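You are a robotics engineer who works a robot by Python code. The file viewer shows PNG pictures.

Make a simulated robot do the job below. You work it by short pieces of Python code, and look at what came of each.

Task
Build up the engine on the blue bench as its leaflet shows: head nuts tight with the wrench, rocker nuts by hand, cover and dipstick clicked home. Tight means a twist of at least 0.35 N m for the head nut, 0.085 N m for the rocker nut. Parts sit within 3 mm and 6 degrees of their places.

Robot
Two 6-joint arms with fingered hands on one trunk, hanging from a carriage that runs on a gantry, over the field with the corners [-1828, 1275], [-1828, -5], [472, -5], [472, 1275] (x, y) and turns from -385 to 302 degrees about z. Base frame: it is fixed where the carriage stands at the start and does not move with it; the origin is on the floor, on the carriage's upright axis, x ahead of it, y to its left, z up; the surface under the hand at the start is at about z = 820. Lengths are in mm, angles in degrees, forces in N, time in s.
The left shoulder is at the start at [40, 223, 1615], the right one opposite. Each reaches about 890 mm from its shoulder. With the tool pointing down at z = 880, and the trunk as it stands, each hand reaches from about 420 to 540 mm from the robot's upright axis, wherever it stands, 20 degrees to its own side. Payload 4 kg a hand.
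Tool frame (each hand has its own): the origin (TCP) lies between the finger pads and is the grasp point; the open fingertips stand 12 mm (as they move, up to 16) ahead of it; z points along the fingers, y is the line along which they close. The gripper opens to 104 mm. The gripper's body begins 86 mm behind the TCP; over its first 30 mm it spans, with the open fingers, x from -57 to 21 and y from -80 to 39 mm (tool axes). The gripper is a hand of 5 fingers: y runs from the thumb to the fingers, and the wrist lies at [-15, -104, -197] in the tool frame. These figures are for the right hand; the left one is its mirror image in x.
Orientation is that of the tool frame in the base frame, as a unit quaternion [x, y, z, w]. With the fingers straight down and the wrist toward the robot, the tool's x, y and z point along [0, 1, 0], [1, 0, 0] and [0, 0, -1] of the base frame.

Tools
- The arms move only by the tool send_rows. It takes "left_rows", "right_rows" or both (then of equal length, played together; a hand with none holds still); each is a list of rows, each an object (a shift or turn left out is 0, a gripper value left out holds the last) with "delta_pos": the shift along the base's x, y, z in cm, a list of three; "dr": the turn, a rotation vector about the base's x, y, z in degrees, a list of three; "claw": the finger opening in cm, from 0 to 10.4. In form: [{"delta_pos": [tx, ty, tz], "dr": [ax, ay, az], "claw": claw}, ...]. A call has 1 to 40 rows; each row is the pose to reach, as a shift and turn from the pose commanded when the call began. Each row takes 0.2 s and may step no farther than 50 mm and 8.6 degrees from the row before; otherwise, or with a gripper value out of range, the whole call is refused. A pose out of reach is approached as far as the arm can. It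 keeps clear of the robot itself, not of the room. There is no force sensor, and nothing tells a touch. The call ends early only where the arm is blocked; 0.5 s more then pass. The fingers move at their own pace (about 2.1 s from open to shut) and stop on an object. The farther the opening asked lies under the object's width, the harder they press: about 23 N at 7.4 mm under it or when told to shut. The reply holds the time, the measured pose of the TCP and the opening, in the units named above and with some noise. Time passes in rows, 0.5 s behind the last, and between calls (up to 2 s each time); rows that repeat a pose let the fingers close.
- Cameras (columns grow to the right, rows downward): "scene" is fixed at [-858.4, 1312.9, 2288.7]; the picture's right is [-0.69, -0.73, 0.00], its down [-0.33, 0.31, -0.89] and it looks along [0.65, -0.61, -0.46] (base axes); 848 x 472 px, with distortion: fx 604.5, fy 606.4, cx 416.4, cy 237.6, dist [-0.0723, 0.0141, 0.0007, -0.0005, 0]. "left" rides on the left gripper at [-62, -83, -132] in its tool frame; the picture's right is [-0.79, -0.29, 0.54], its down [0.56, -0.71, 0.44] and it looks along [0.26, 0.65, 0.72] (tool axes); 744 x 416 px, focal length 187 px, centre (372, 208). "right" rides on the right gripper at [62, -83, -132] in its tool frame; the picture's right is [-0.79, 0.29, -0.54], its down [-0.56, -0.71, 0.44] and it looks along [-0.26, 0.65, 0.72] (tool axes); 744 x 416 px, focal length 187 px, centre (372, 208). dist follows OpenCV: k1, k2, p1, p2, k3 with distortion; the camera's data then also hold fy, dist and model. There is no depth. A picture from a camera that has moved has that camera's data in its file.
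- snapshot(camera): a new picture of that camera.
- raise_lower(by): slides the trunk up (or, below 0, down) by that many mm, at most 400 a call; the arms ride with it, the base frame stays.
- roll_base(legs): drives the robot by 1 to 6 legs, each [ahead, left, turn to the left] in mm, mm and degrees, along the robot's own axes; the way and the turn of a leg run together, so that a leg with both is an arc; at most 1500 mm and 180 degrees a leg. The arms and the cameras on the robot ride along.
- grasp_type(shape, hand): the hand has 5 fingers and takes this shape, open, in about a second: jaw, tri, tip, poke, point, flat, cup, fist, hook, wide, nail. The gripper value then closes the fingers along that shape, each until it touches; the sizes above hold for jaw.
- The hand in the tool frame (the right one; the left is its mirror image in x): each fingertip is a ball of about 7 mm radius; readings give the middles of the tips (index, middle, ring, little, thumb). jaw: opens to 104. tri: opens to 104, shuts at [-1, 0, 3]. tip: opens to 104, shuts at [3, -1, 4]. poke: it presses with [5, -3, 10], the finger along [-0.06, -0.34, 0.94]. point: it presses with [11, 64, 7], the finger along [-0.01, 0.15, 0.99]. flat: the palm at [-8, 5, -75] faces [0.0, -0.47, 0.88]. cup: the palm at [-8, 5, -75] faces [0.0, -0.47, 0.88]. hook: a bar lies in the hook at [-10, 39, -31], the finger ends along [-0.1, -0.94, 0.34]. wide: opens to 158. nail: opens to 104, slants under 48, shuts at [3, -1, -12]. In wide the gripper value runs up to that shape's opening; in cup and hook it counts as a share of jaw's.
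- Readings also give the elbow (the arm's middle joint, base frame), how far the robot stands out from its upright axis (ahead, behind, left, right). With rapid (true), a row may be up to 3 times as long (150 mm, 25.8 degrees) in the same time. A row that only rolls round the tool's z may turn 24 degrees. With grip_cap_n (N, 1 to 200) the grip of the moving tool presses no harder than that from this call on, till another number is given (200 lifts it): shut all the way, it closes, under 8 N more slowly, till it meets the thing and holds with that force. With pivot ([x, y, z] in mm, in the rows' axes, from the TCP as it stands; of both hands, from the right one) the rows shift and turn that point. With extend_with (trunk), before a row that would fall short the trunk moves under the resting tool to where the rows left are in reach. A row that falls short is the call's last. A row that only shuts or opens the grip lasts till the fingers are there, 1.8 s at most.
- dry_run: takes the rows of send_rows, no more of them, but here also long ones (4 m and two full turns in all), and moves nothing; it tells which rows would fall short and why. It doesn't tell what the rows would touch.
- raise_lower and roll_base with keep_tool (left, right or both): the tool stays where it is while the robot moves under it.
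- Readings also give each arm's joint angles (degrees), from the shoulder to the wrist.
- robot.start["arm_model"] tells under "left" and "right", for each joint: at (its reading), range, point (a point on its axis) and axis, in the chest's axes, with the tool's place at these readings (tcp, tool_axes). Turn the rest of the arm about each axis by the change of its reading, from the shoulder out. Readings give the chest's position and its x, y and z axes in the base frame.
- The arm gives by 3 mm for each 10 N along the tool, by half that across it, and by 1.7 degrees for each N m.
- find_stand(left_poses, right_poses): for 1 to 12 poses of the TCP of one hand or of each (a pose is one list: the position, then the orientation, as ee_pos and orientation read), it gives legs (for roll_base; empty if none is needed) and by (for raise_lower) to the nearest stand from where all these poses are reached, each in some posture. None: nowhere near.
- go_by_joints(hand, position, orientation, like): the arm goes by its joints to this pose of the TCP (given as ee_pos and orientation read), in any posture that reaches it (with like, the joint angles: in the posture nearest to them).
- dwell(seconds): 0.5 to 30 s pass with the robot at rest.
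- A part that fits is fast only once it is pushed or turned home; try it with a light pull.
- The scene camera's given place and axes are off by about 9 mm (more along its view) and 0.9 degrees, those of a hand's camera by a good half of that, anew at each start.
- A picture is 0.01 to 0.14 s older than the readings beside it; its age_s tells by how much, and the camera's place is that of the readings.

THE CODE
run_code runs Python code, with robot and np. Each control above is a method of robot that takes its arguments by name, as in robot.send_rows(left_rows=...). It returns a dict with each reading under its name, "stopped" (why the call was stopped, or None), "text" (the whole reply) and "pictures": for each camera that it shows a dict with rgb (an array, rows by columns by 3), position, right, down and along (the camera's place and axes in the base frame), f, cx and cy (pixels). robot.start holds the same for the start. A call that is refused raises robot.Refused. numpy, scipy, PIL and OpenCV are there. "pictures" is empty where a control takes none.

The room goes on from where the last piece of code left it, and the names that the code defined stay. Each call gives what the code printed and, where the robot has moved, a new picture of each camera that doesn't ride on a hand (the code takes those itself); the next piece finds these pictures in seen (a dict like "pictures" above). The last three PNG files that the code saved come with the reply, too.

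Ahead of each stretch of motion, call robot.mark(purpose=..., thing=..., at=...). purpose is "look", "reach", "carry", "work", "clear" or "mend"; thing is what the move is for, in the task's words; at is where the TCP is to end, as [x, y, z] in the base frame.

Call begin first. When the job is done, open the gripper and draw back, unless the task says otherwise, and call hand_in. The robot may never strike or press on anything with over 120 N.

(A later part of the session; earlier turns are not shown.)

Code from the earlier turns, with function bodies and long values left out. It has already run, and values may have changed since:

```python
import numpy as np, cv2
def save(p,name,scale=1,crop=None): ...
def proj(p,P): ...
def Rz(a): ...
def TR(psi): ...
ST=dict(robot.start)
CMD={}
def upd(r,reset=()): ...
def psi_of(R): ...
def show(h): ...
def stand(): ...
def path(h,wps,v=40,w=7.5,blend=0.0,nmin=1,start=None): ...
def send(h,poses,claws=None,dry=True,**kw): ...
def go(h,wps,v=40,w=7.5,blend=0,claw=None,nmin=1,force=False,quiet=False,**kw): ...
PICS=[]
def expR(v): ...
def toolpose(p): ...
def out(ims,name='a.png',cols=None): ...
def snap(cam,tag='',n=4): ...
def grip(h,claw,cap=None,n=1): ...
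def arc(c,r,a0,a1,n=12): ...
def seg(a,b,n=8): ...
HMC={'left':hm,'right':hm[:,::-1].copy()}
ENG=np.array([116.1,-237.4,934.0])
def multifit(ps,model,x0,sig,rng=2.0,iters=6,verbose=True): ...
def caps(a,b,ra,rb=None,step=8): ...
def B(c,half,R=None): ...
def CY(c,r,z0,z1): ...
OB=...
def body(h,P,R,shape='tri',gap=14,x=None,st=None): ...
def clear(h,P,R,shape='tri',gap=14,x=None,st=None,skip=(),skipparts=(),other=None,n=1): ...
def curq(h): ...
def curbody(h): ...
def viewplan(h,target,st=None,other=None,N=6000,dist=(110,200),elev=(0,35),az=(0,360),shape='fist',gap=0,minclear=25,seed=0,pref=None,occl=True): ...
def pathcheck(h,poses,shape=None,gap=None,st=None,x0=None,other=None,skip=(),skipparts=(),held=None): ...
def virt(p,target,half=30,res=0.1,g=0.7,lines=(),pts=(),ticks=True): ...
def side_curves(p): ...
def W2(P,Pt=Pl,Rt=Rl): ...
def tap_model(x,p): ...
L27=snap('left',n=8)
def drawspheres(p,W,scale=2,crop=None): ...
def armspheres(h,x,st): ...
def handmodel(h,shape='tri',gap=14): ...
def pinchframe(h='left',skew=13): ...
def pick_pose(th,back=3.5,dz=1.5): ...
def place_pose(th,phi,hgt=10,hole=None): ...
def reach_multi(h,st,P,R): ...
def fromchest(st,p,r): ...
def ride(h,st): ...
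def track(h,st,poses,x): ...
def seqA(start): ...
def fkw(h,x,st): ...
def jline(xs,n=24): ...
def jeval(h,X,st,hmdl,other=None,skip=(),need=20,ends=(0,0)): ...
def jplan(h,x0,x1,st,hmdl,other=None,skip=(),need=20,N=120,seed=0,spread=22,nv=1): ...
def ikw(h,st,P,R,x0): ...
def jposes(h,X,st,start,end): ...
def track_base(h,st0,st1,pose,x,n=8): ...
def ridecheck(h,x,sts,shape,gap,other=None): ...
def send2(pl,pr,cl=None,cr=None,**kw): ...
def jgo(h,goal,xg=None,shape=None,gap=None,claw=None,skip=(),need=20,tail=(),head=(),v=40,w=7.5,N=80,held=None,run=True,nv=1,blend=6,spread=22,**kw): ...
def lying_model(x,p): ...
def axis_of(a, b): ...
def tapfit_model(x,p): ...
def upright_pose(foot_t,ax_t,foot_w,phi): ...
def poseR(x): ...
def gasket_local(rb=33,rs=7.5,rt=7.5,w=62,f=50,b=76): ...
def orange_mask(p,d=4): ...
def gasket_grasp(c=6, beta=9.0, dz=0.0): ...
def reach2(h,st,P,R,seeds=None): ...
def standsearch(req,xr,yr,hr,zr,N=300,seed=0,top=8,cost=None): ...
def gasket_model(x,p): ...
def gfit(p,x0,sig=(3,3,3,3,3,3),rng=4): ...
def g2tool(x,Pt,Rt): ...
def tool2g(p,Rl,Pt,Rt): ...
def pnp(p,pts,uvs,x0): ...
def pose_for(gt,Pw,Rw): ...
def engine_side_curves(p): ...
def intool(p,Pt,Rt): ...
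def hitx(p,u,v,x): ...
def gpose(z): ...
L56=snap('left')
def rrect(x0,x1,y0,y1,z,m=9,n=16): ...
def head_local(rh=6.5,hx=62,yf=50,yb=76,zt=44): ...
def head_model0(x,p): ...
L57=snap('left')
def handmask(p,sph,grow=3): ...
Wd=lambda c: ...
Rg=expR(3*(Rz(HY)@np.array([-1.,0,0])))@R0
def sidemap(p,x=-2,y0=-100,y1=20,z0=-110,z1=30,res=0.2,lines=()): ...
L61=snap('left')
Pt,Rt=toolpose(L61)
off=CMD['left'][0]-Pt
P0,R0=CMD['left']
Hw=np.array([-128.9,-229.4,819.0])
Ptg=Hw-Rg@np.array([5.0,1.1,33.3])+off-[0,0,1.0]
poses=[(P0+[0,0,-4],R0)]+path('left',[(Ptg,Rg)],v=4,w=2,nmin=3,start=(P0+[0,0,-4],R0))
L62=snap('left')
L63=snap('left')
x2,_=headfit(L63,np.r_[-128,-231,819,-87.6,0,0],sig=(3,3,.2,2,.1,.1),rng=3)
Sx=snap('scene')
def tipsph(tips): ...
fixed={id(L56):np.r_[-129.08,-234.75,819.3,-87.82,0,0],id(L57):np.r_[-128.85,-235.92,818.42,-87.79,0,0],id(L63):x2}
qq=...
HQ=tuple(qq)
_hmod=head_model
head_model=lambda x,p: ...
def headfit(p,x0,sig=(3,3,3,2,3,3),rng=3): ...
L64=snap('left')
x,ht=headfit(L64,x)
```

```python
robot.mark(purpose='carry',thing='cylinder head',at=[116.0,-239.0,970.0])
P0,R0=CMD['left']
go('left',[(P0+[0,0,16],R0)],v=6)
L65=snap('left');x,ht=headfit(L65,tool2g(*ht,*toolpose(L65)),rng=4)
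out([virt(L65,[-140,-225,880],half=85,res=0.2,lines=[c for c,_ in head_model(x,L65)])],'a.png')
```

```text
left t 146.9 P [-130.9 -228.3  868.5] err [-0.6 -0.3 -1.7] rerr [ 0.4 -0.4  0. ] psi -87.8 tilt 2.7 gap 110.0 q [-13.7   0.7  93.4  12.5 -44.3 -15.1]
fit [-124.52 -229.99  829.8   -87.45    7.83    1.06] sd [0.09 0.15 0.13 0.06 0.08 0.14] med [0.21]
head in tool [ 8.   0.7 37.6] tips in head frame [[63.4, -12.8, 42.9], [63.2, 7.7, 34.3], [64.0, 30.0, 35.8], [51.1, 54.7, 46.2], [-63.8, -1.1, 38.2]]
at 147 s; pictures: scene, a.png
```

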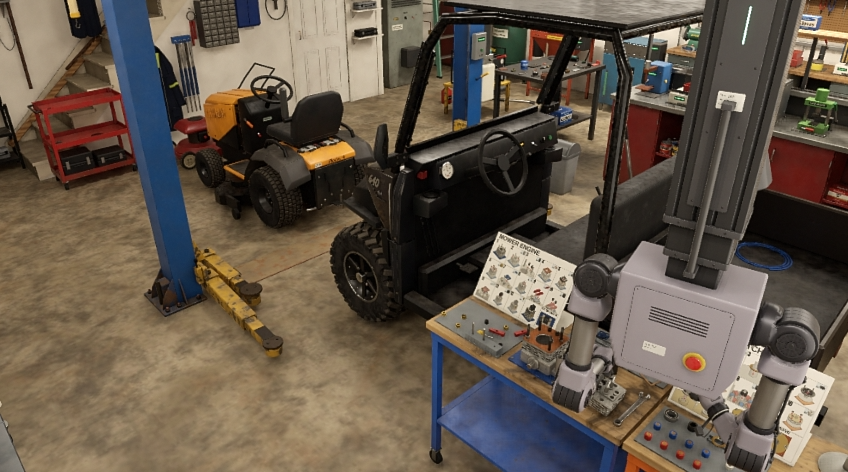

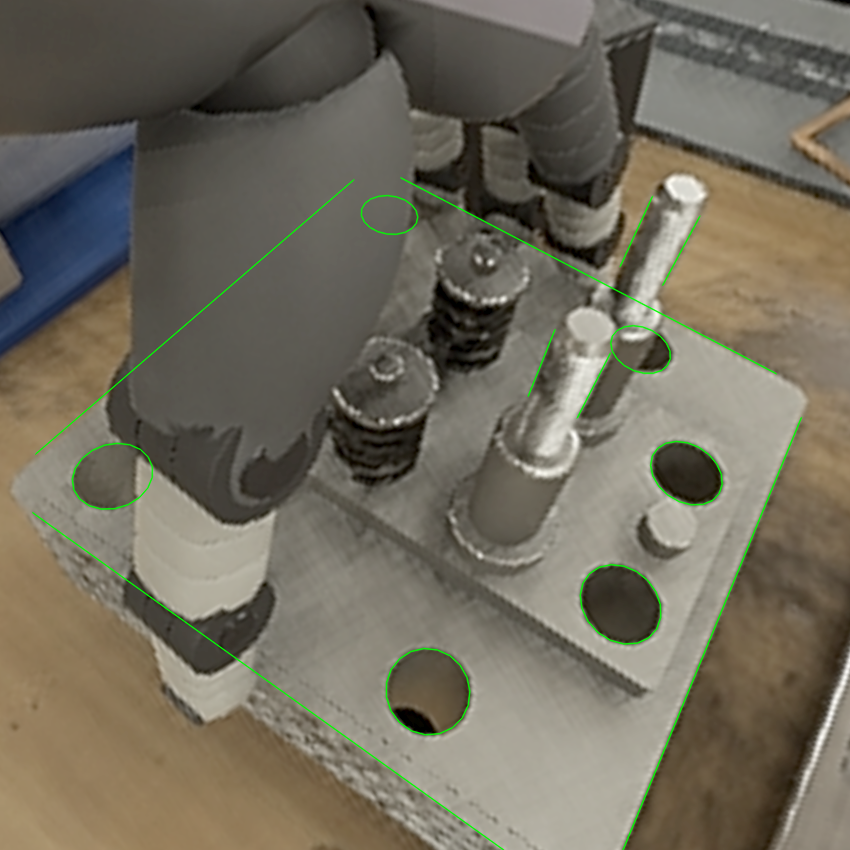

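```python
robot.mark(purpose='mend',thing='cylinder head',at=[-141.0,-229.0,852.0])
P0,R0=CMD['left']
Rg=expR(12*(Rz(-87.5)@np.array([-1.,0,0])))@TR(-87.5)
go('left',[(P0+[0,0,-14],R0)],v=7,quiet=True)
offc=np.array([-0.2,0.3,2.2])
Hw=np.array([-127.5,-230,819.0])
Ptg=Hw+Rz(-87.5)@np.array([0,-12.8,44-11.5])+offc;print(CMD['left'][0],Ptg)
P1=CMD['left'][0]
poses=[(P1,R0)]+path('left',[(Ptg,Rg)],v=6,w=4,nmin=3)
send('left',poses,[128]*len(poses));show('left')
L66=snap('left');x,ht=headfit(L66,np.r_[Hw,-87.5,0,0],sig=(4,3,.5,2,.3,.3),rng=5);x,ht=headfit(L66,x,rng=2)
out([virt(L66,[-140,-225,870],half=85,res=0.2,lines=[c for c,_ in head_model(x,L66)])],'a.png')
```

```text
[-130.3 -228.   856.2] [-140.5 -230.3  853.7]
left t 151.2 P [-140.9 -231.2  851.9] err [-0.4 -0.9 -1.8] rerr [0.1 0.1 0. ] psi -87.5 tilt 12.1 gap 126.6 q [-11.9   4.1  89.4  26.7 -44.1 -17.3]
fit [-128.79 -232.35  819.27  -87.12    0.03    0.04] sd [0.1  0.13 0.11 0.06 0.11 0.13] med [0.21]
head in tool [18.9  1.3 29.8] tips in head frame [[68.3, -23.4, 38.5], [70.4, -2.2, 33.6], [70.5, 19.6, 32.6], [64.2, 49.1, 46.1], [-70.7, -11.1, 36.8]]
fit [-128.77 -232.33  819.29  -87.11    0.05    0.03] sd [0.11 0.14 0.11 0.06 0.12 0.14] med [0.18]
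head in tool [18.9  1.2 29.7] tips in head frame [[68.4, -23.4, 38.5], [70.4, -2.2, 33.6], [70.5, 19.6, 32.5], [64.3, 49.1, 46.0], [-70.7, -11.1, 36.8]]
at 151 s; pictures: scene, a.png
```

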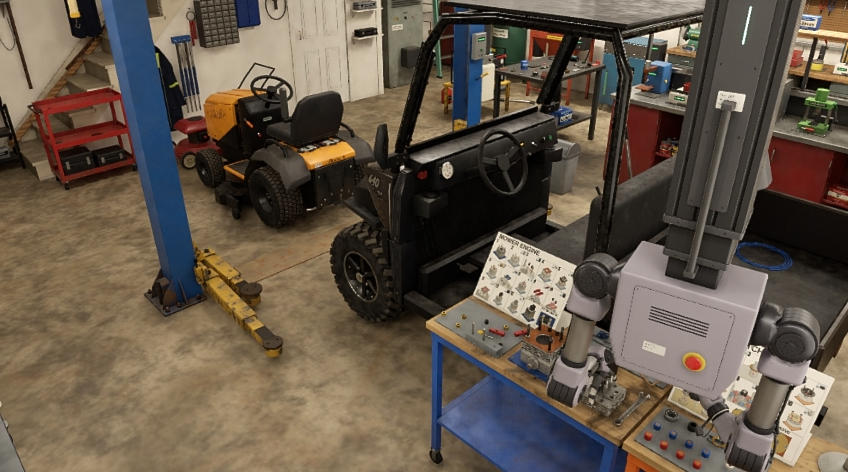

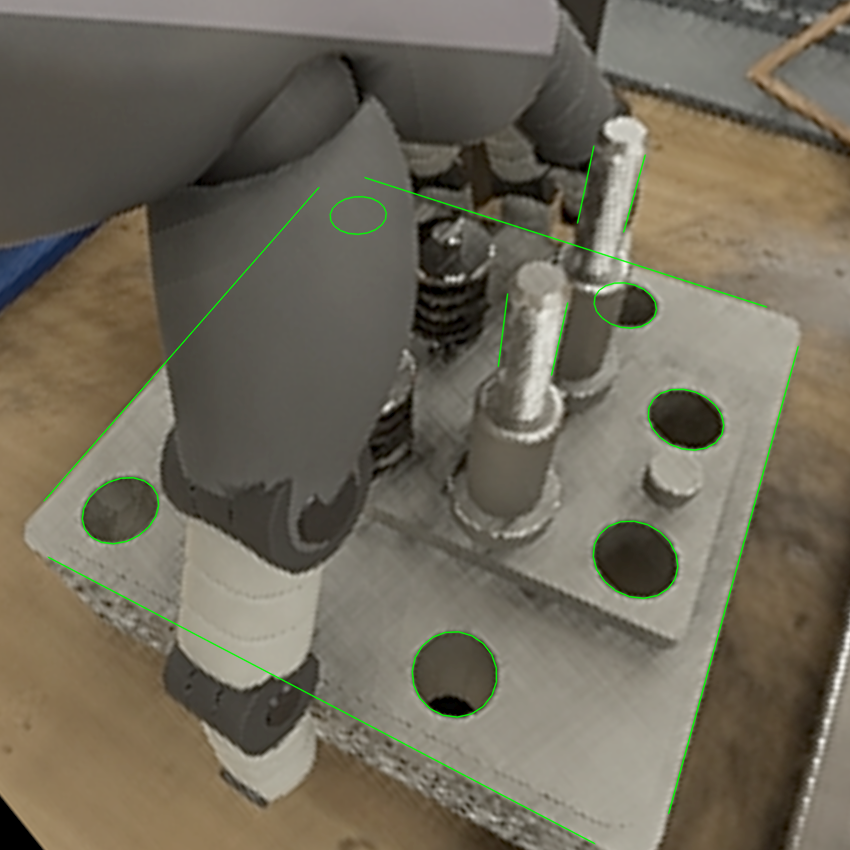

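```python
P0,R0=CMD['left']
send('left',[(P0+[-1,0,0],R0)]*4,[100]*4);print(ST['left_finger_gap'],ST['left_fingertips'])
L67=snap('left');x,ht=headfit(L67,x);print(ST['t'])
robot.mark(purpose='carry',thing='cylinder head',at=[116.0,-250.0,970.0])
go('left',[(P0+[-1,0,20],R0)],v=7)
L68=snap('left');x,ht=headfit(L68,tool2g(*ht,*toolpose(L68)),rng=4)
out([virt(L68,[-140,-225,885],half=85,res=0.2,lines=[c for c,_ in head_model(x,L68)])],'a.png')
```

```text
117.1 [[-12.0, 63.7, -1.0], [9.8, 63.1, 0.5], [32.8, 64.0, -2.2], [56.0, 60.6, -22.5], [-1.7, -63.8, -1.7]]
fit [-129.46 -232.25  818.64  -87.18   -0.25    0.06] sd [0.11 0.15 0.12 0.06 0.12 0.16] med [0.2]
head in tool [18.3 -0.2 31.8] tips in head frame [[63.9, -23.5, 38.1], [63.4, -2.5, 32.3], [64.4, 20.6, 30.4], [61.2, 47.4, 45.7], [-63.6, -12.6, 36.9]]
152.5
left t 154.7 P [-142.3 -229.9  871.4] err [-0.8  0.4 -2.3] rerr [0.4 0.1 0.1] psi -87.3 tilt 12.1 gap 111.9 q [-13.    4.3  93.8  25.3 -47.1 -15.1]
fit [-130.82 -232.77  834.5   -87.28   -2.12    1.02] sd [0.12 0.13 0.11 0.06 0.12 0.13] med [0.13]
head in tool [18.1  1.3 35.1] tips in head frame [[63.9, -23.0, 42.0], [63.1, -1.8, 34.9], [64.1, 20.5, 36.5], [56.7, 48.6, 49.3], [-64.1, -11.1, 36.6]]
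at 155 s; pictures: scene, a.png
```

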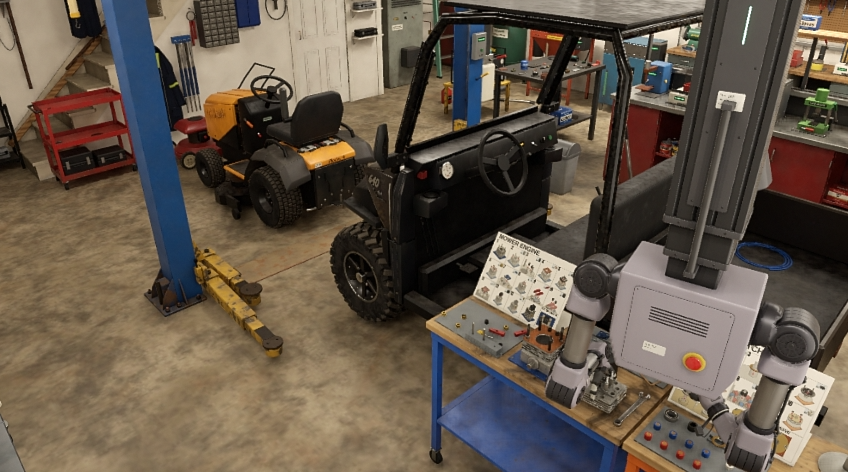

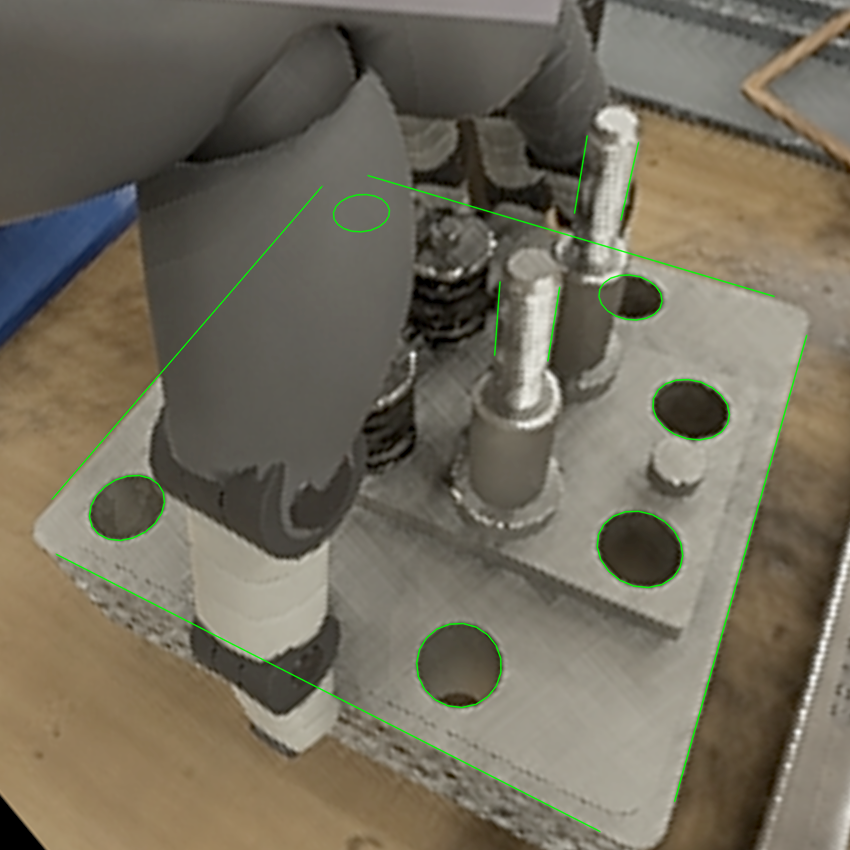

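```python
r=upd(robot.dwell(seconds=1.0));show('left')
L69=snap('left');x,ht=headfit(L69,x,rng=3)
```

```text
left t 155.7 P [-140.2 -233.7  878.1] err [ 1.3 -3.4  4.4] rerr [-1.1 -0.1  0.2] psi -87.5 tilt 12.0 gap 94.9 q [-13.4   4.4  94.9  25.6 -46.5 -15.3]
fit [-129.37 -234.66  830.24  -86.02   -1.13   -0.76] sd [0.24 0.22 0.21 0.14 0.19 0.22] med [0.8]
head in tool [20.8 -0.  44.4] tips in head frame [[55.6, -25.3, 45.6], [53.1, -4.1, 42.0], [57.5, 17.2, 41.9], [54.3, 42.6, 54.5], [-57.5, -11.5, 45.4]]
at 156 s; pictures: scene
```

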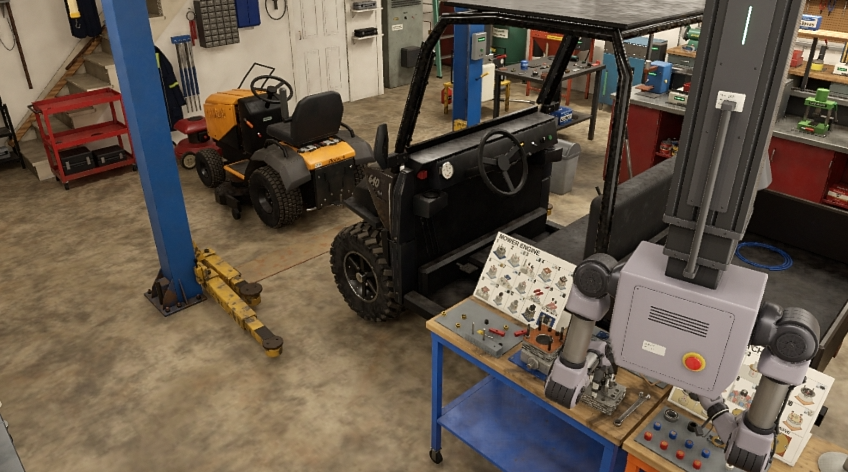

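```python
x,ht=headfit(L69,np.r_[-129.4,-233,819,-87,0,0],sig=(4,4,2,3,1,1),rng=5);x,ht=headfit(L69,x,rng=2)
out([virt(L69,[-140,-225,875],half=85,res=0.2,lines=[c for c,_ in head_model(x,L69)])],'a.png')
print(ST['left_fingertips'])
# leaflet step 5 and the plug
print([ (i,p.get('tag')) for i,p in enumerate(PICS)][:75])
```

```text
fit [-128.24 -237.66  819.87  -83.37   -0.21    0.02] sd [0.15 0.17 0.15 0.07 0.16 0.18] med [0.18]
head in tool [23.9  2.8 54.4] tips in head frame [[50.7, -27.9, 57.2], [49.2, -6.7, 53.1], [54.6, 14.4, 52.7], [52.4, 40.1, 64.9], [-61.6, -8.9, 55.1]]
fit [-128.41 -237.5   819.63  -83.41   -0.42    0.28] sd [0.13 0.16 0.14 0.07 0.14 0.16] med [0.2]
head in tool [23.8  2.7 54.7] tips in head frame [[50.6, -27.9, 57.5], [49.2, -6.7, 53.5], [54.6, 14.4, 53.3], [52.3, 40.1, 65.5], [-61.7, -9.0, 55.1]]
[[-11.2, 56.3, 4.2], [10.2, 53.3, 3.9], [31.3, 57.2, 0.0], [53.8, 53.4, -17.1], [-0.3, -57.1, 2.1]]
[(0, 'start'), (1, 'start'), (2, 'start'), (3, ''), (4, ''), (5, ''), (6, ''), (7, ''), (8, ''), (9, ''), (10, ''), (11, ''), (12, ''), (13, ''), (14, ''), (15, ''), (16, ''), (17, ''), (18, ''), (19, ''), (20, ''), (21, ''), (22, ''), (23, ''), (24, ''), (25, ''), (26, ''), (27, ''), (28, ''), (29, ''), (30, ''), (31, ''), (32, ''), (33, ''), (34, ''), (35, ''), (36, ''), (37, ''), (38, ''), (39, ''), (40, ''), (41, ''), (42, ''), (43, ''), (44, ''), (45, ''), (46, ''), (47, ''), (48, ''), (49, ''), (50, ''), (51, ''), (52, ''), (53, ''), (54, ''), (55, ''), (56, ''), (57, ''), (58, ''), (59, ''), (60, ''), (61, ''), (62, ''), (63, ''), (64, ''), (65, ''), (66, ''), (67, ''), (68, ''), (69, ''), (70, ''), (71, ''), (72, ''), (73, ''), (74, '')]
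at 156 s; pictures: a.png
```

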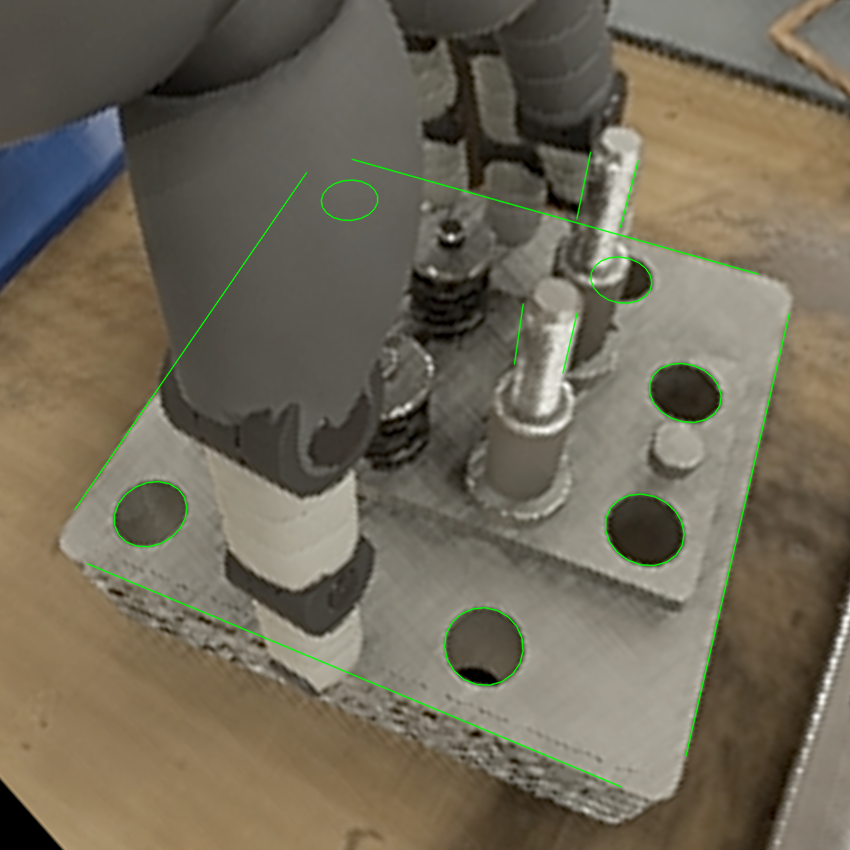

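```python
out([sidemap(L65,x=-17,y0=10,y1=100,z0=-90,z1=30,res=0.15),sidemap(L57,x=-17,y0=10,y1=100,z0=-90,z1=30,res=0.15),sidemap(L56,x=-17,y0=10,y1=100,z0=-90,z1=30,res=0.15)],'a.png')
ims=[]
for p in PICS[:]:
    pass
cand=[]
for nm in [n for n in globals() if re.fullmatch(r'[LR]\d+',n)] if 're' in globals() else [n for n in list(globals()) if n[0] in 'LR' and n[1:].isdigit()]:
    p=globals()[nm]
    if not isinstance(p,dict): continue
    T=np.array([-128,-234,885.]);d=T-p['position'];
    if d@p['along']<=0: continue
    u,v=proj(p,T)[0]
    if 20<u<724 and 20<v<396 and HMC[p['cam']][int(v),int(u)]>0: cand.append((round(float(d@p['along'])),nm,round(float(np.degrees(np.arcsin(-d[2]/np.linalg.norm(d))))),round(float(np.degrees(np.arctan2(-d[1],-d[0]))))))
print(sorted(cand))
```

```text
[(232, 'L27', 39, 11), (238, 'L26', 41, 11), (240, 'L56', 65, 131), (244, 'L24', 41, 11), (244, 'L25', 40, 11), (245, 'L22', 40, 11), (245, 'L23', 40, 11), (267, 'R3', 40, 139), (269, 'R2', 40, 139), (286, 'L18', 38, 14), (293, 'L28', 48, 12), (309, 'L1', 37, 19), (328, 'L11', 30, 24), (328, 'L12', 29, 24), (329, 'L17', 45, 14), (339, 'L16', 47, 14), (340, 'L19', 47, 14), (342, 'L54', 40, 11), (342, 'L55', 40, 11), (346, 'L53', 40, 12), (364, 'L51', 42, 11), (365, 'L52', 42, 11), (371, 'L10', 36, 24), (379, 'L9', 38, 24), (383, 'L13', 38, 24), (398, 'L37', 28, -17), (398, 'L38', 28, -17), (403, 'L36', 29, -17)]
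at 156 s; pictures: a.png
```

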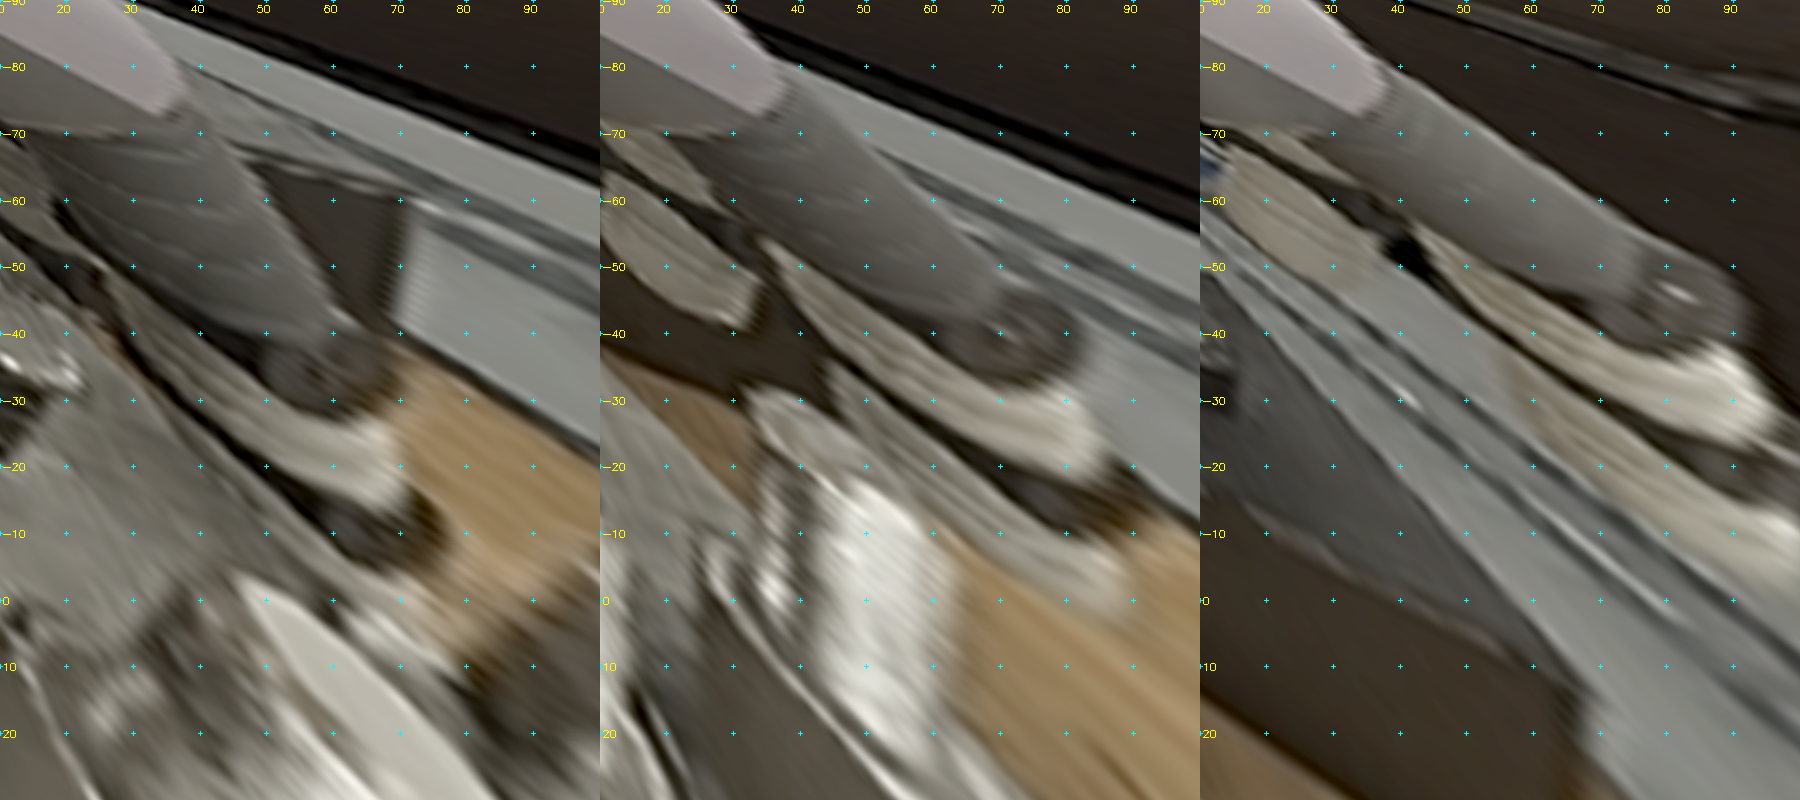

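```python
HX69=x.copy()
def posts(x,p,q=(17,0,74,8.8,7.6,31.2,6.7,80,33,5.5,80,88)):
    vx,vy,vz,vr,sr,py,pr,pz,gy,gr,gz,gt_=q
    R=poseR(x);W=lambda c:x[:3]+np.array(c)@R.T;L=[]
    for sx in(1,-1):
        L+=[W(arc([sx*vx,vy,vz],vr,0,360,30)),W(arc([sx*vx,vy,50],sr,0,360,30)),W(arc([sx*vx,-py,pz],pr,0,360,30)),W(arc([sx*vx,-py,52],pr,0,360,30)),W(arc([sx*vx,-py,109],3.9,0,360,30))]
    L+=[W(arc([0,gy,gz],gr,0,360,30)),W(arc([0,gy,gt_],2.5,0,360,30)),W(arc([0,gy,52],8,0,360,30))]
    L+=[W([[31,10,50],[31,-68,50],[-31,-68,50],[-31,10,50],[31,10,50]])]
    return L
X56=fixed[id(L56)];X57=fixed[id(L57)]
X27=np.r_[-129.1,-235,819.1,-87.85,0,0]
ims=[virt(p,xx[:3]+poseR(xx)@np.array([0,-15,70]),half=58,res=0.145,lines=posts(xx,p)) for p,xx in((L56,X56),(L57,X57),(L69,HX69),(L27,X27))]
out([i[:800,:800] for i in ims],'a.png',2)
```

```text
at 156 s; pictures: a.png
```

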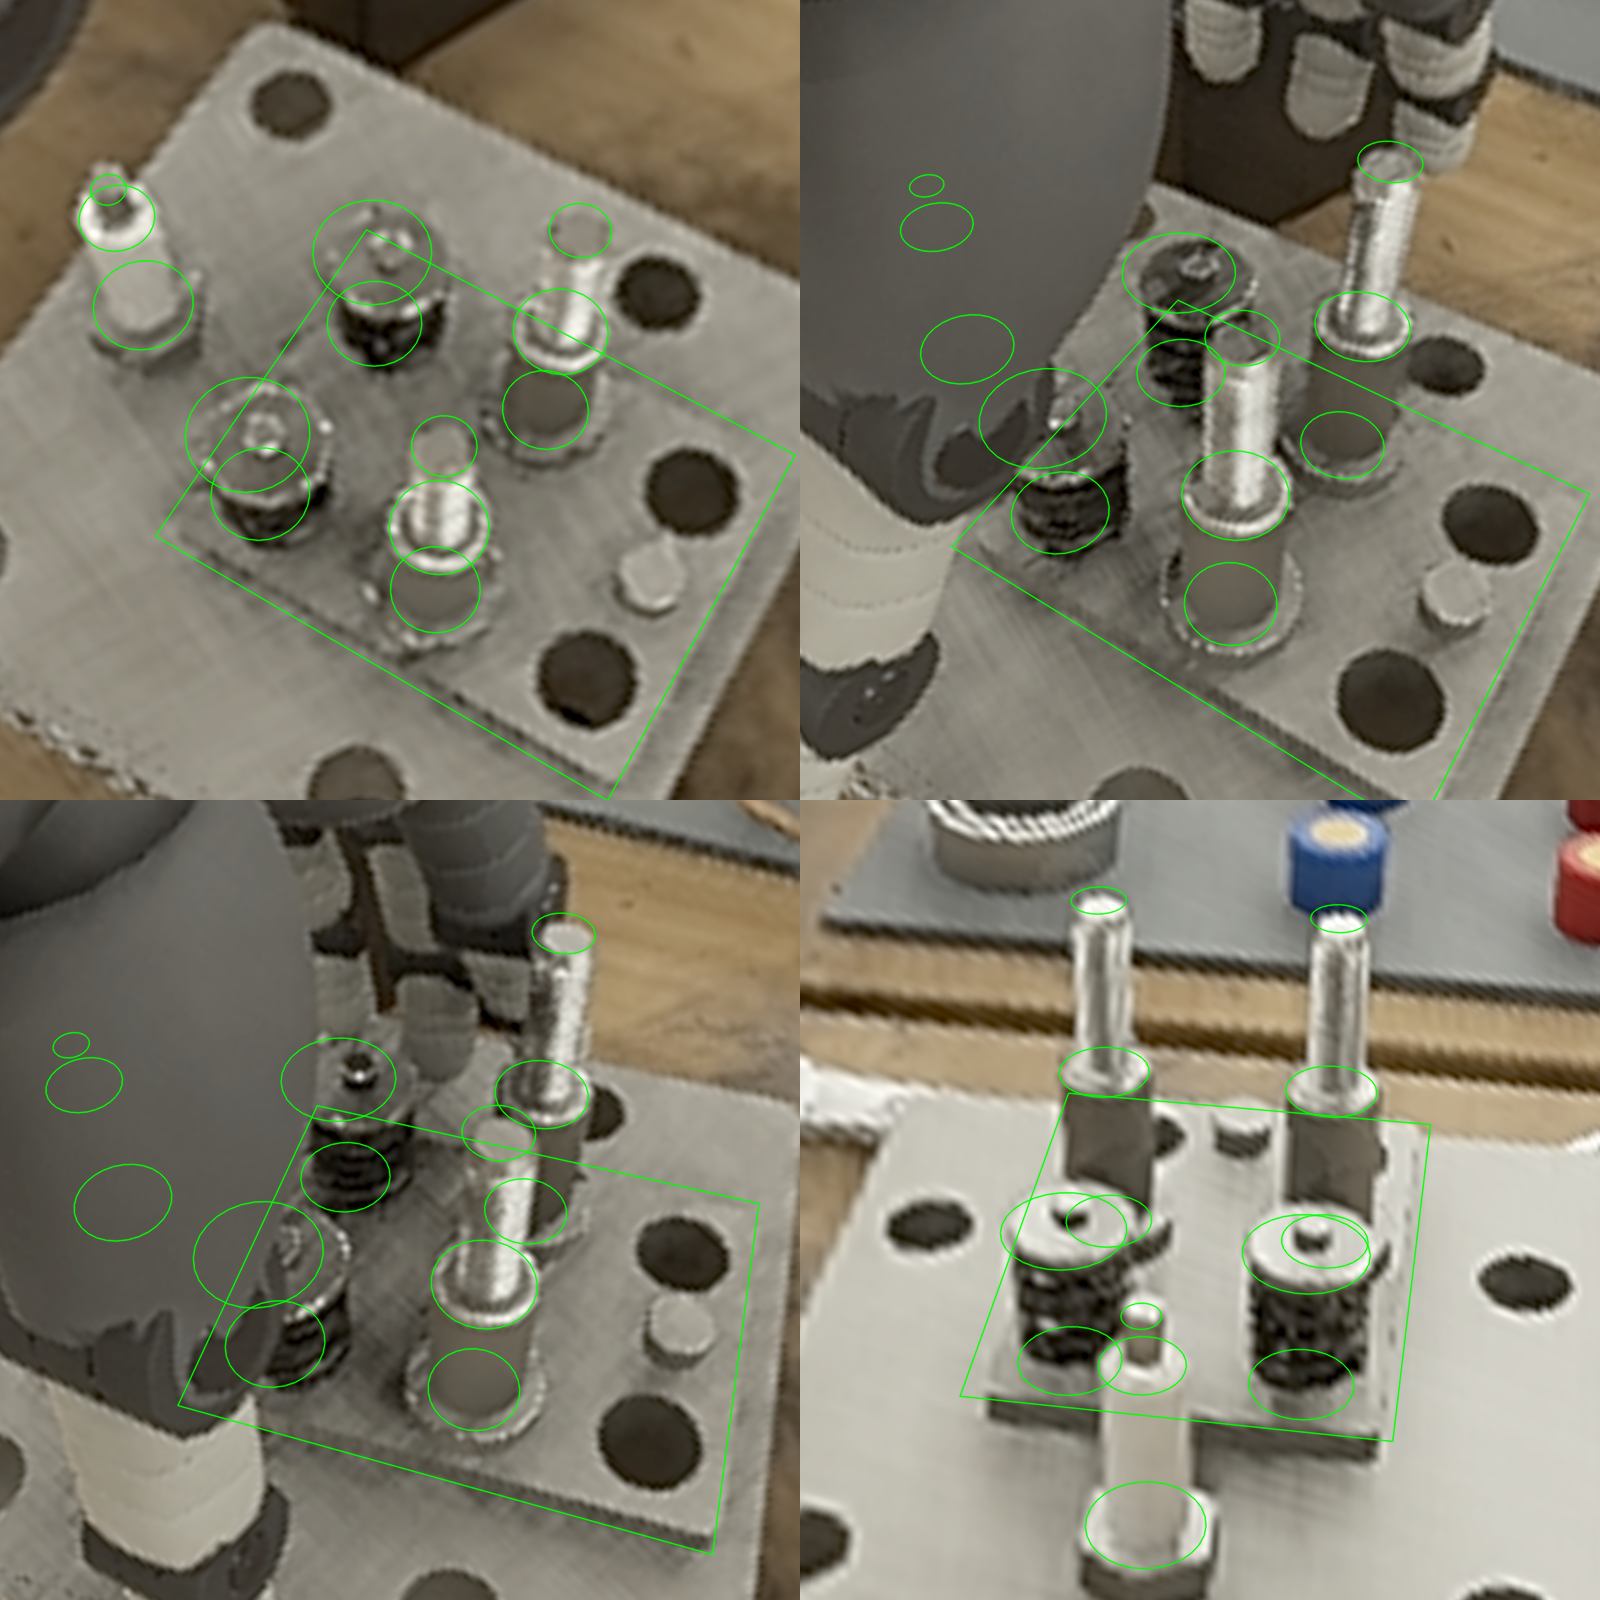

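```python
Hc=np.array([-128.4,-237.5,819.3]);HYaw=-83.4
def hreq(c,ang,zs=(62,200)):
    c=np.array(c,float)
    Pp=Hc+Rz(HYaw)@np.r_[c,62];Pe=np.r_[ENG[:2]+c,936+62]
    return [('left',Pp,TR(HYaw+ang)),('left',np.r_[Pp[:2],1075],TR(HYaw+ang)),('left',Pe+[0,0,75],TR(ang)),('left',Pe,TR(ang))]
for nm,c,ang in(('diag1',(-0.8,-16.6),-39.4),('diag2',(-0.8,-18),39.4),('valves',(0,-3.3),0),('tripod',(0,1),-90)):
    print(nm,[round(float(reach2(h,stand(),P,R)[0])) for h,P,R in hreq(c,ang)])
res=standsearch(hreq((0,1),-90),(-450,150),(0,300),(-170,-70),(1450,1611),N=250,top=5)
for st_ in [(-200,150,-120,1540),(-150,170,-125,1540),(-100,180,-130,1540),(-250,150,-120,1505),(0,200,-130,1515)]:
    print(st_,[round(float(reach2(h,st_,P,R)[0])) for h,P,R in hreq((0,1),-90)])
```

```text
diag1 [29, 16, 38, 37]
diag2 [9, -7, 2, 14]
valves [20, 15, 19, 32]
tripod [24, 4, 37, 37]
22.9 [  38.3  225.5 -141.2 1596. ] [22.9 32.4 24.  28.9]
22.9 [  47.7  200.9 -139.3 1595. ] [23.5 24.7 22.9 29.7]
22.9 [  81.3  207.6 -145.8 1597. ] [22.9 29.3 23.4 29.1]
22.4 [  45.1  190.3 -139.9 1595.9] [24.1 24.  22.4 27.9]
22.3 [  54.5  188.5 -142.2 1611. ] [22.3 25.1 23.6 28. ]
(-200, 150, -120, 1540) [36, 11, -39, 5]
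(-150, 170, -125, 1540) [34, 12, -36, 9]
(-100, 180, -130, 1540) [32, 14, -10, 11]
(-250, 150, -120, 1505) [40, 6, -40, -40]
(0, 200, -130, 1515) [21, 19, 8, 22]
at 156 s; pictures: none, as the robot has not moved
```

```python
OB['head']=B(Hc+Rz(HYaw)@np.array([0,-12,22]),[62,63,22],Rz(HYaw));OB.pop('headtop',None)
def setposts(C,yaw):
    W=lambda c:(C+Rz(yaw)@np.r_[c,0])[:2];z=C[2]
    OB['plat']=B(C+Rz(yaw)@np.array([0,-29,47]),[28,37.5,3],Rz(yaw))
    for n,sx in(('L',1),('R',-1)):
        OB['valve'+n]=CY(W([sx*17,-3.3]),9,z+50,z+76);OB['ped'+n]=CY(W([sx*17,-31.2]),6.8,z+50,z+79);OB['rstud'+n]=CY(W([sx*17,-31.2]),4,z+79,z+108)
    OB['plug']=CY(W([0,33]),5.5,z+44,z+90)
setposts(Hc,HYaw)
Rp=TR(HYaw-90);Pp=Hc+Rz(HYaw)@np.array([0,1.4,68])-Rp@np.array([0.5,0,0])
P0,R0=CMD['left']
poses=path('left',[(P0+[0,0,22],R0),(np.r_[Pp[:2],955],Rp)],v=30,w=7.5,blend=8)
c=pathcheck('left',poses[2:],handmodel('left','jaw',125),other=curbody('right'));print(c)
down=path('left',[(Pp,Rp)],start=poses[-1]);print(pathcheck('left',down,'tri',90,x0=c['x']))
Pe=np.r_[ENG[:2]+[0,1.4],936+68];Re=TR(-90)
car=path('left',[(Pp+[0,0,100],Rp),(np.r_[Pp[:2]+[40,0],1085],TR(HYaw-75)),(Pe+[0,0,80],Re),(Pe,Re)],start=down[-1],blend=25)
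print(pathcheck('left',car[5:],'tri',74,x0=c['x'],other=curbody('right')))
assert c['margin']>3
robot.mark(purpose='mend',thing='cylinder head',at=[float(v) for v in Pp])
send('left',poses,[120]*len(poses));upd(robot.grasp_type(shape='tri',hand='left'));show('left');print(ST['left_fingertips'])
L70=snap('left');save(L70,'a.png',2)
```

```text
{'margin': 15.0, 'clear': (17.1, 'cover', 'littletip', 0), 'jump': 12, 'n': 12, 'x': array([   4.9,   12.5,   93.9,   50.1, -100. ,  -88.6])}
{'margin': 17.1, 'clear': (4.8, 'rstudR', 'index', 2), 'jump': 8, 'n': 3, 'x': array([  7.4,  10. ,  78.6,  46.6, -91.6, -98.4])}
{'margin': 20.5, 'clear': (26.7, 'studBL', 'middletip', 12), 'jump': 8, 'n': 13, 'x': array([ -8.9,  43.8,  96.2,  49.8, -49. , -10.7])}
left t 160.7 P [-127.1 -237.   953.1] err [-0.  -0.2 -1.9] rerr [ 0.1  0.1 -0. ] psi -173.4 tilt 0.1 gap 102.8 q [  5.   12.5  93.5  50.1 -99.8 -88.9]
[[-11.1, 57.5, 4.1], [9.8, 60.1, 4.0], [25.3, -6.9, -49.3], [42.3, -10.0, -57.3], [-0.2, -60.5, 2.2]]
at 161 s; pictures: scene, a.png
```

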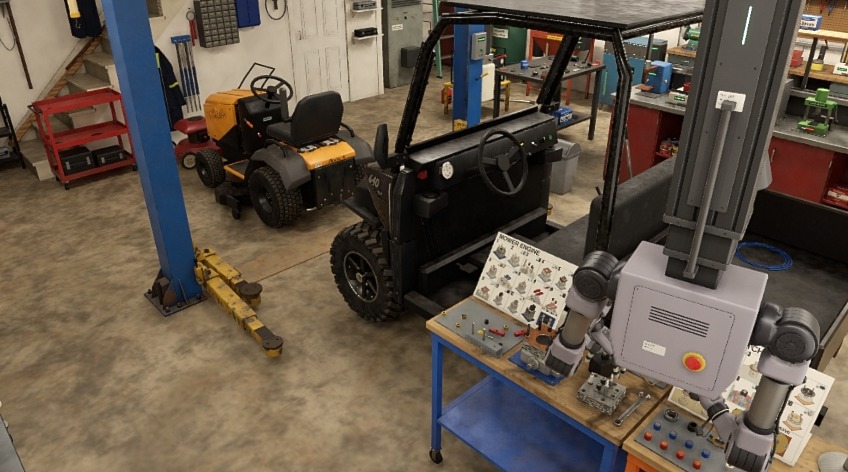

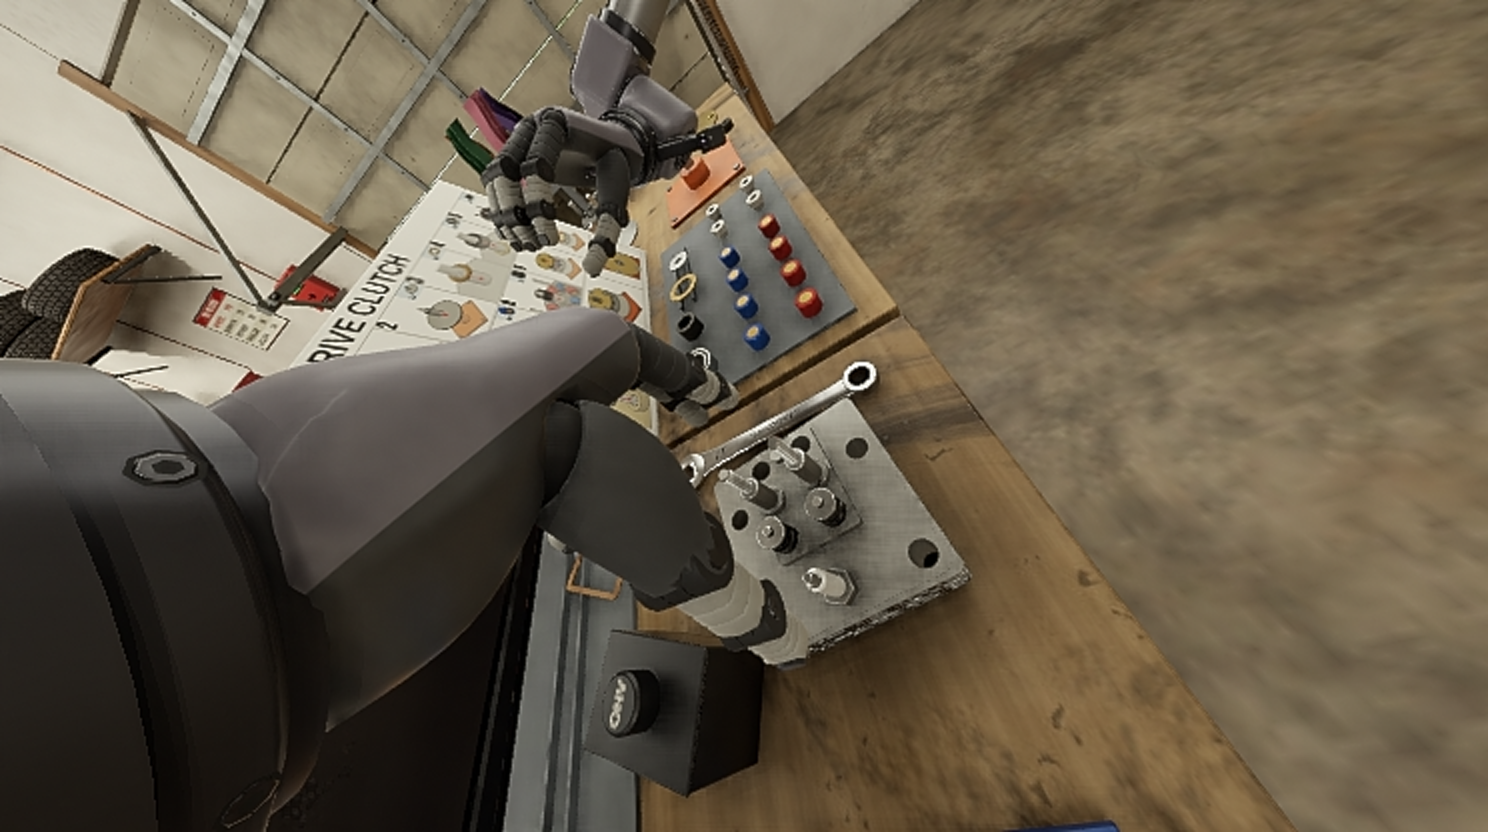

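```python
x,ht=headfit(L70,np.r_[Hc,HYaw,0,0],sig=(3,3,2,2,.3,.3),rng=3)
Pt,Rt=toolpose(L70);off=CMD['left'][0]-Pt;print('off',off,psi_of(Rt))
yaw=x[3];Rp=Rz(yaw-90-psi_of(Rt))@CMD['left'][1]
Pp=x[:3]+Rz(yaw)@np.array([0,1.4,68])-Rp@np.array([0.3,0,0])+off;print(Pp,psi_of(Rp))
go('left',[(Pp+[0,0,45],Rp),(Pp,Rp)],v=20,blend=4,claw=90)
L71=snap('left');x,ht=headfit(L71,x,sig=(3,3,2,2,.3,.3),rng=3)
out([virt(L71,x[:3]+[0,0,60],half=70,res=0.16,lines=[c for c,_ in head_model(x,L71)])],'a.png')
```

```text
fit [-127.61 -236.77  820.55  -83.29    0.42   -0.2 ] sd [0.3  0.18 0.45 0.09 0.25 0.18] med [0.18]
head in tool [ -1.   -0.7 133. ] tips in head frame [[-9.7, -57.5, 129.3], [11.2, -60.1, 129.3], [26.9, 7.2, 182.2], [44.0, 10.3, 190.1], [1.3, 60.5, 130.5]]
off [1.3 1.  1.4] -173.3304897437017
[-124.9 -235.3  890. ] -173.36211020006306
left t 162.2 P [-125.5 -235.5  888.7] err [-0.6 -0.2 -1.3] rerr [0.2 0.1 0. ] psi -173.4 tilt 0.3 gap 91.1 q [  7.4  10.4  78.7  47.  -91.8 -98.3]
fit [-128.94 -235.85  819.59  -83.32    0.16    0.39] sd [0.25 0.21 0.27 0.08 0.19 0.22] med [0.18]
head in tool [-1.   0.9 68.9] tips in head frame [[-8.7, -51.8, 64.0], [10.2, -47.3, 64.8], [26.1, 8.0, 127.7], [41.7, 11.5, 133.6], [0.8, 47.1, 63.8]]
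at 162 s; pictures: scene, a.png
```

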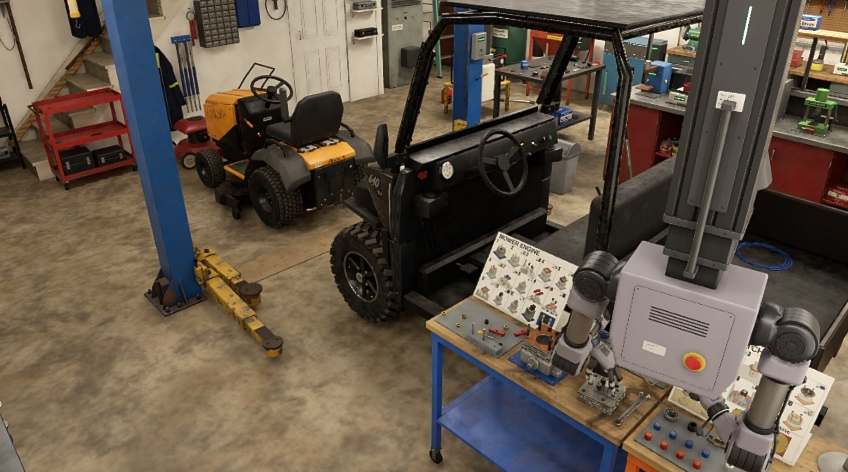

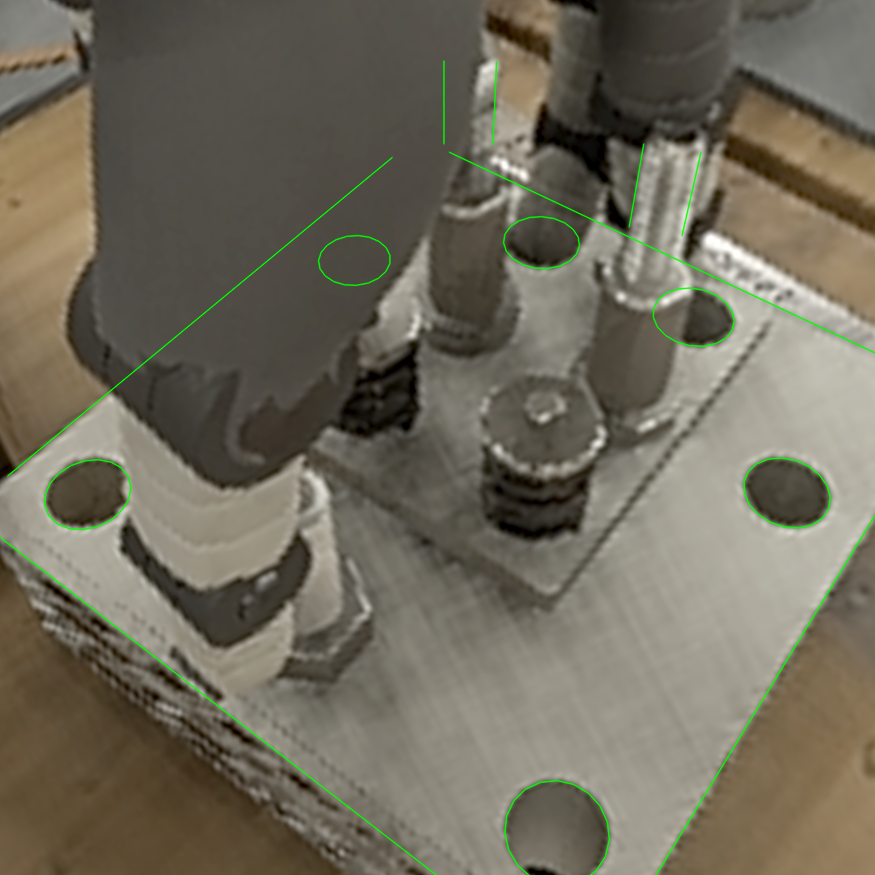

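```python
P0,R0=CMD['left'];print(ST['left_fingertips'])
P1=P0+Rz(x[3])@np.array([-0.7,0,0])
send('left',[(P1,R0)]*6,[55]*6,grip_cap_n=14);print(ST['left_finger_gap'],ST['left_fingertips'])
L72=snap('left');x,ht=headfit(L72,x);show('left')
out([virt(L72,x[:3]+[0,0,60],half=70,res=0.16,lines=[c for c,_ in head_model(x,L72)])],'a.png')
```

```text
[[-9.4, 52.9, 5.0], [9.5, 48.4, 4.3], [25.7, -6.7, -58.7], [41.4, -10.2, -64.6], [0.1, -46.0, 4.9]]
84.4 [[-9.6, 49.2, 6.5], [9.8, 40.4, 3.7], [27.1, -4.5, -65.4], [43.5, -7.7, -70.5], [0.4, -43.7, 3.6]]
fit [-126.38 -234.78  819.93  -83.74    0.75    1.07] sd [0.27 0.27 0.24 0.08 0.23 0.27] med [0.12]
head in tool [-0.2 -0.5 68.6] tips in head frame [[-9.7, -49.3, 62.3], [9.6, -40.2, 65.3], [25.5, 5.4, 134.3], [41.8, 8.8, 139.6], [-0.7, 43.8, 64.6]]
left t 164.3 P [-125.5 -234.7  888.2] err [-0.5 -0.1 -1.8] rerr [ 0.4 -0.2  0.2] psi -173.2 tilt 0.5 gap 84.4 q [  7.2  10.3  79.   46.6 -91.9 -98. ]
at 164 s; pictures: scene, a.png
```

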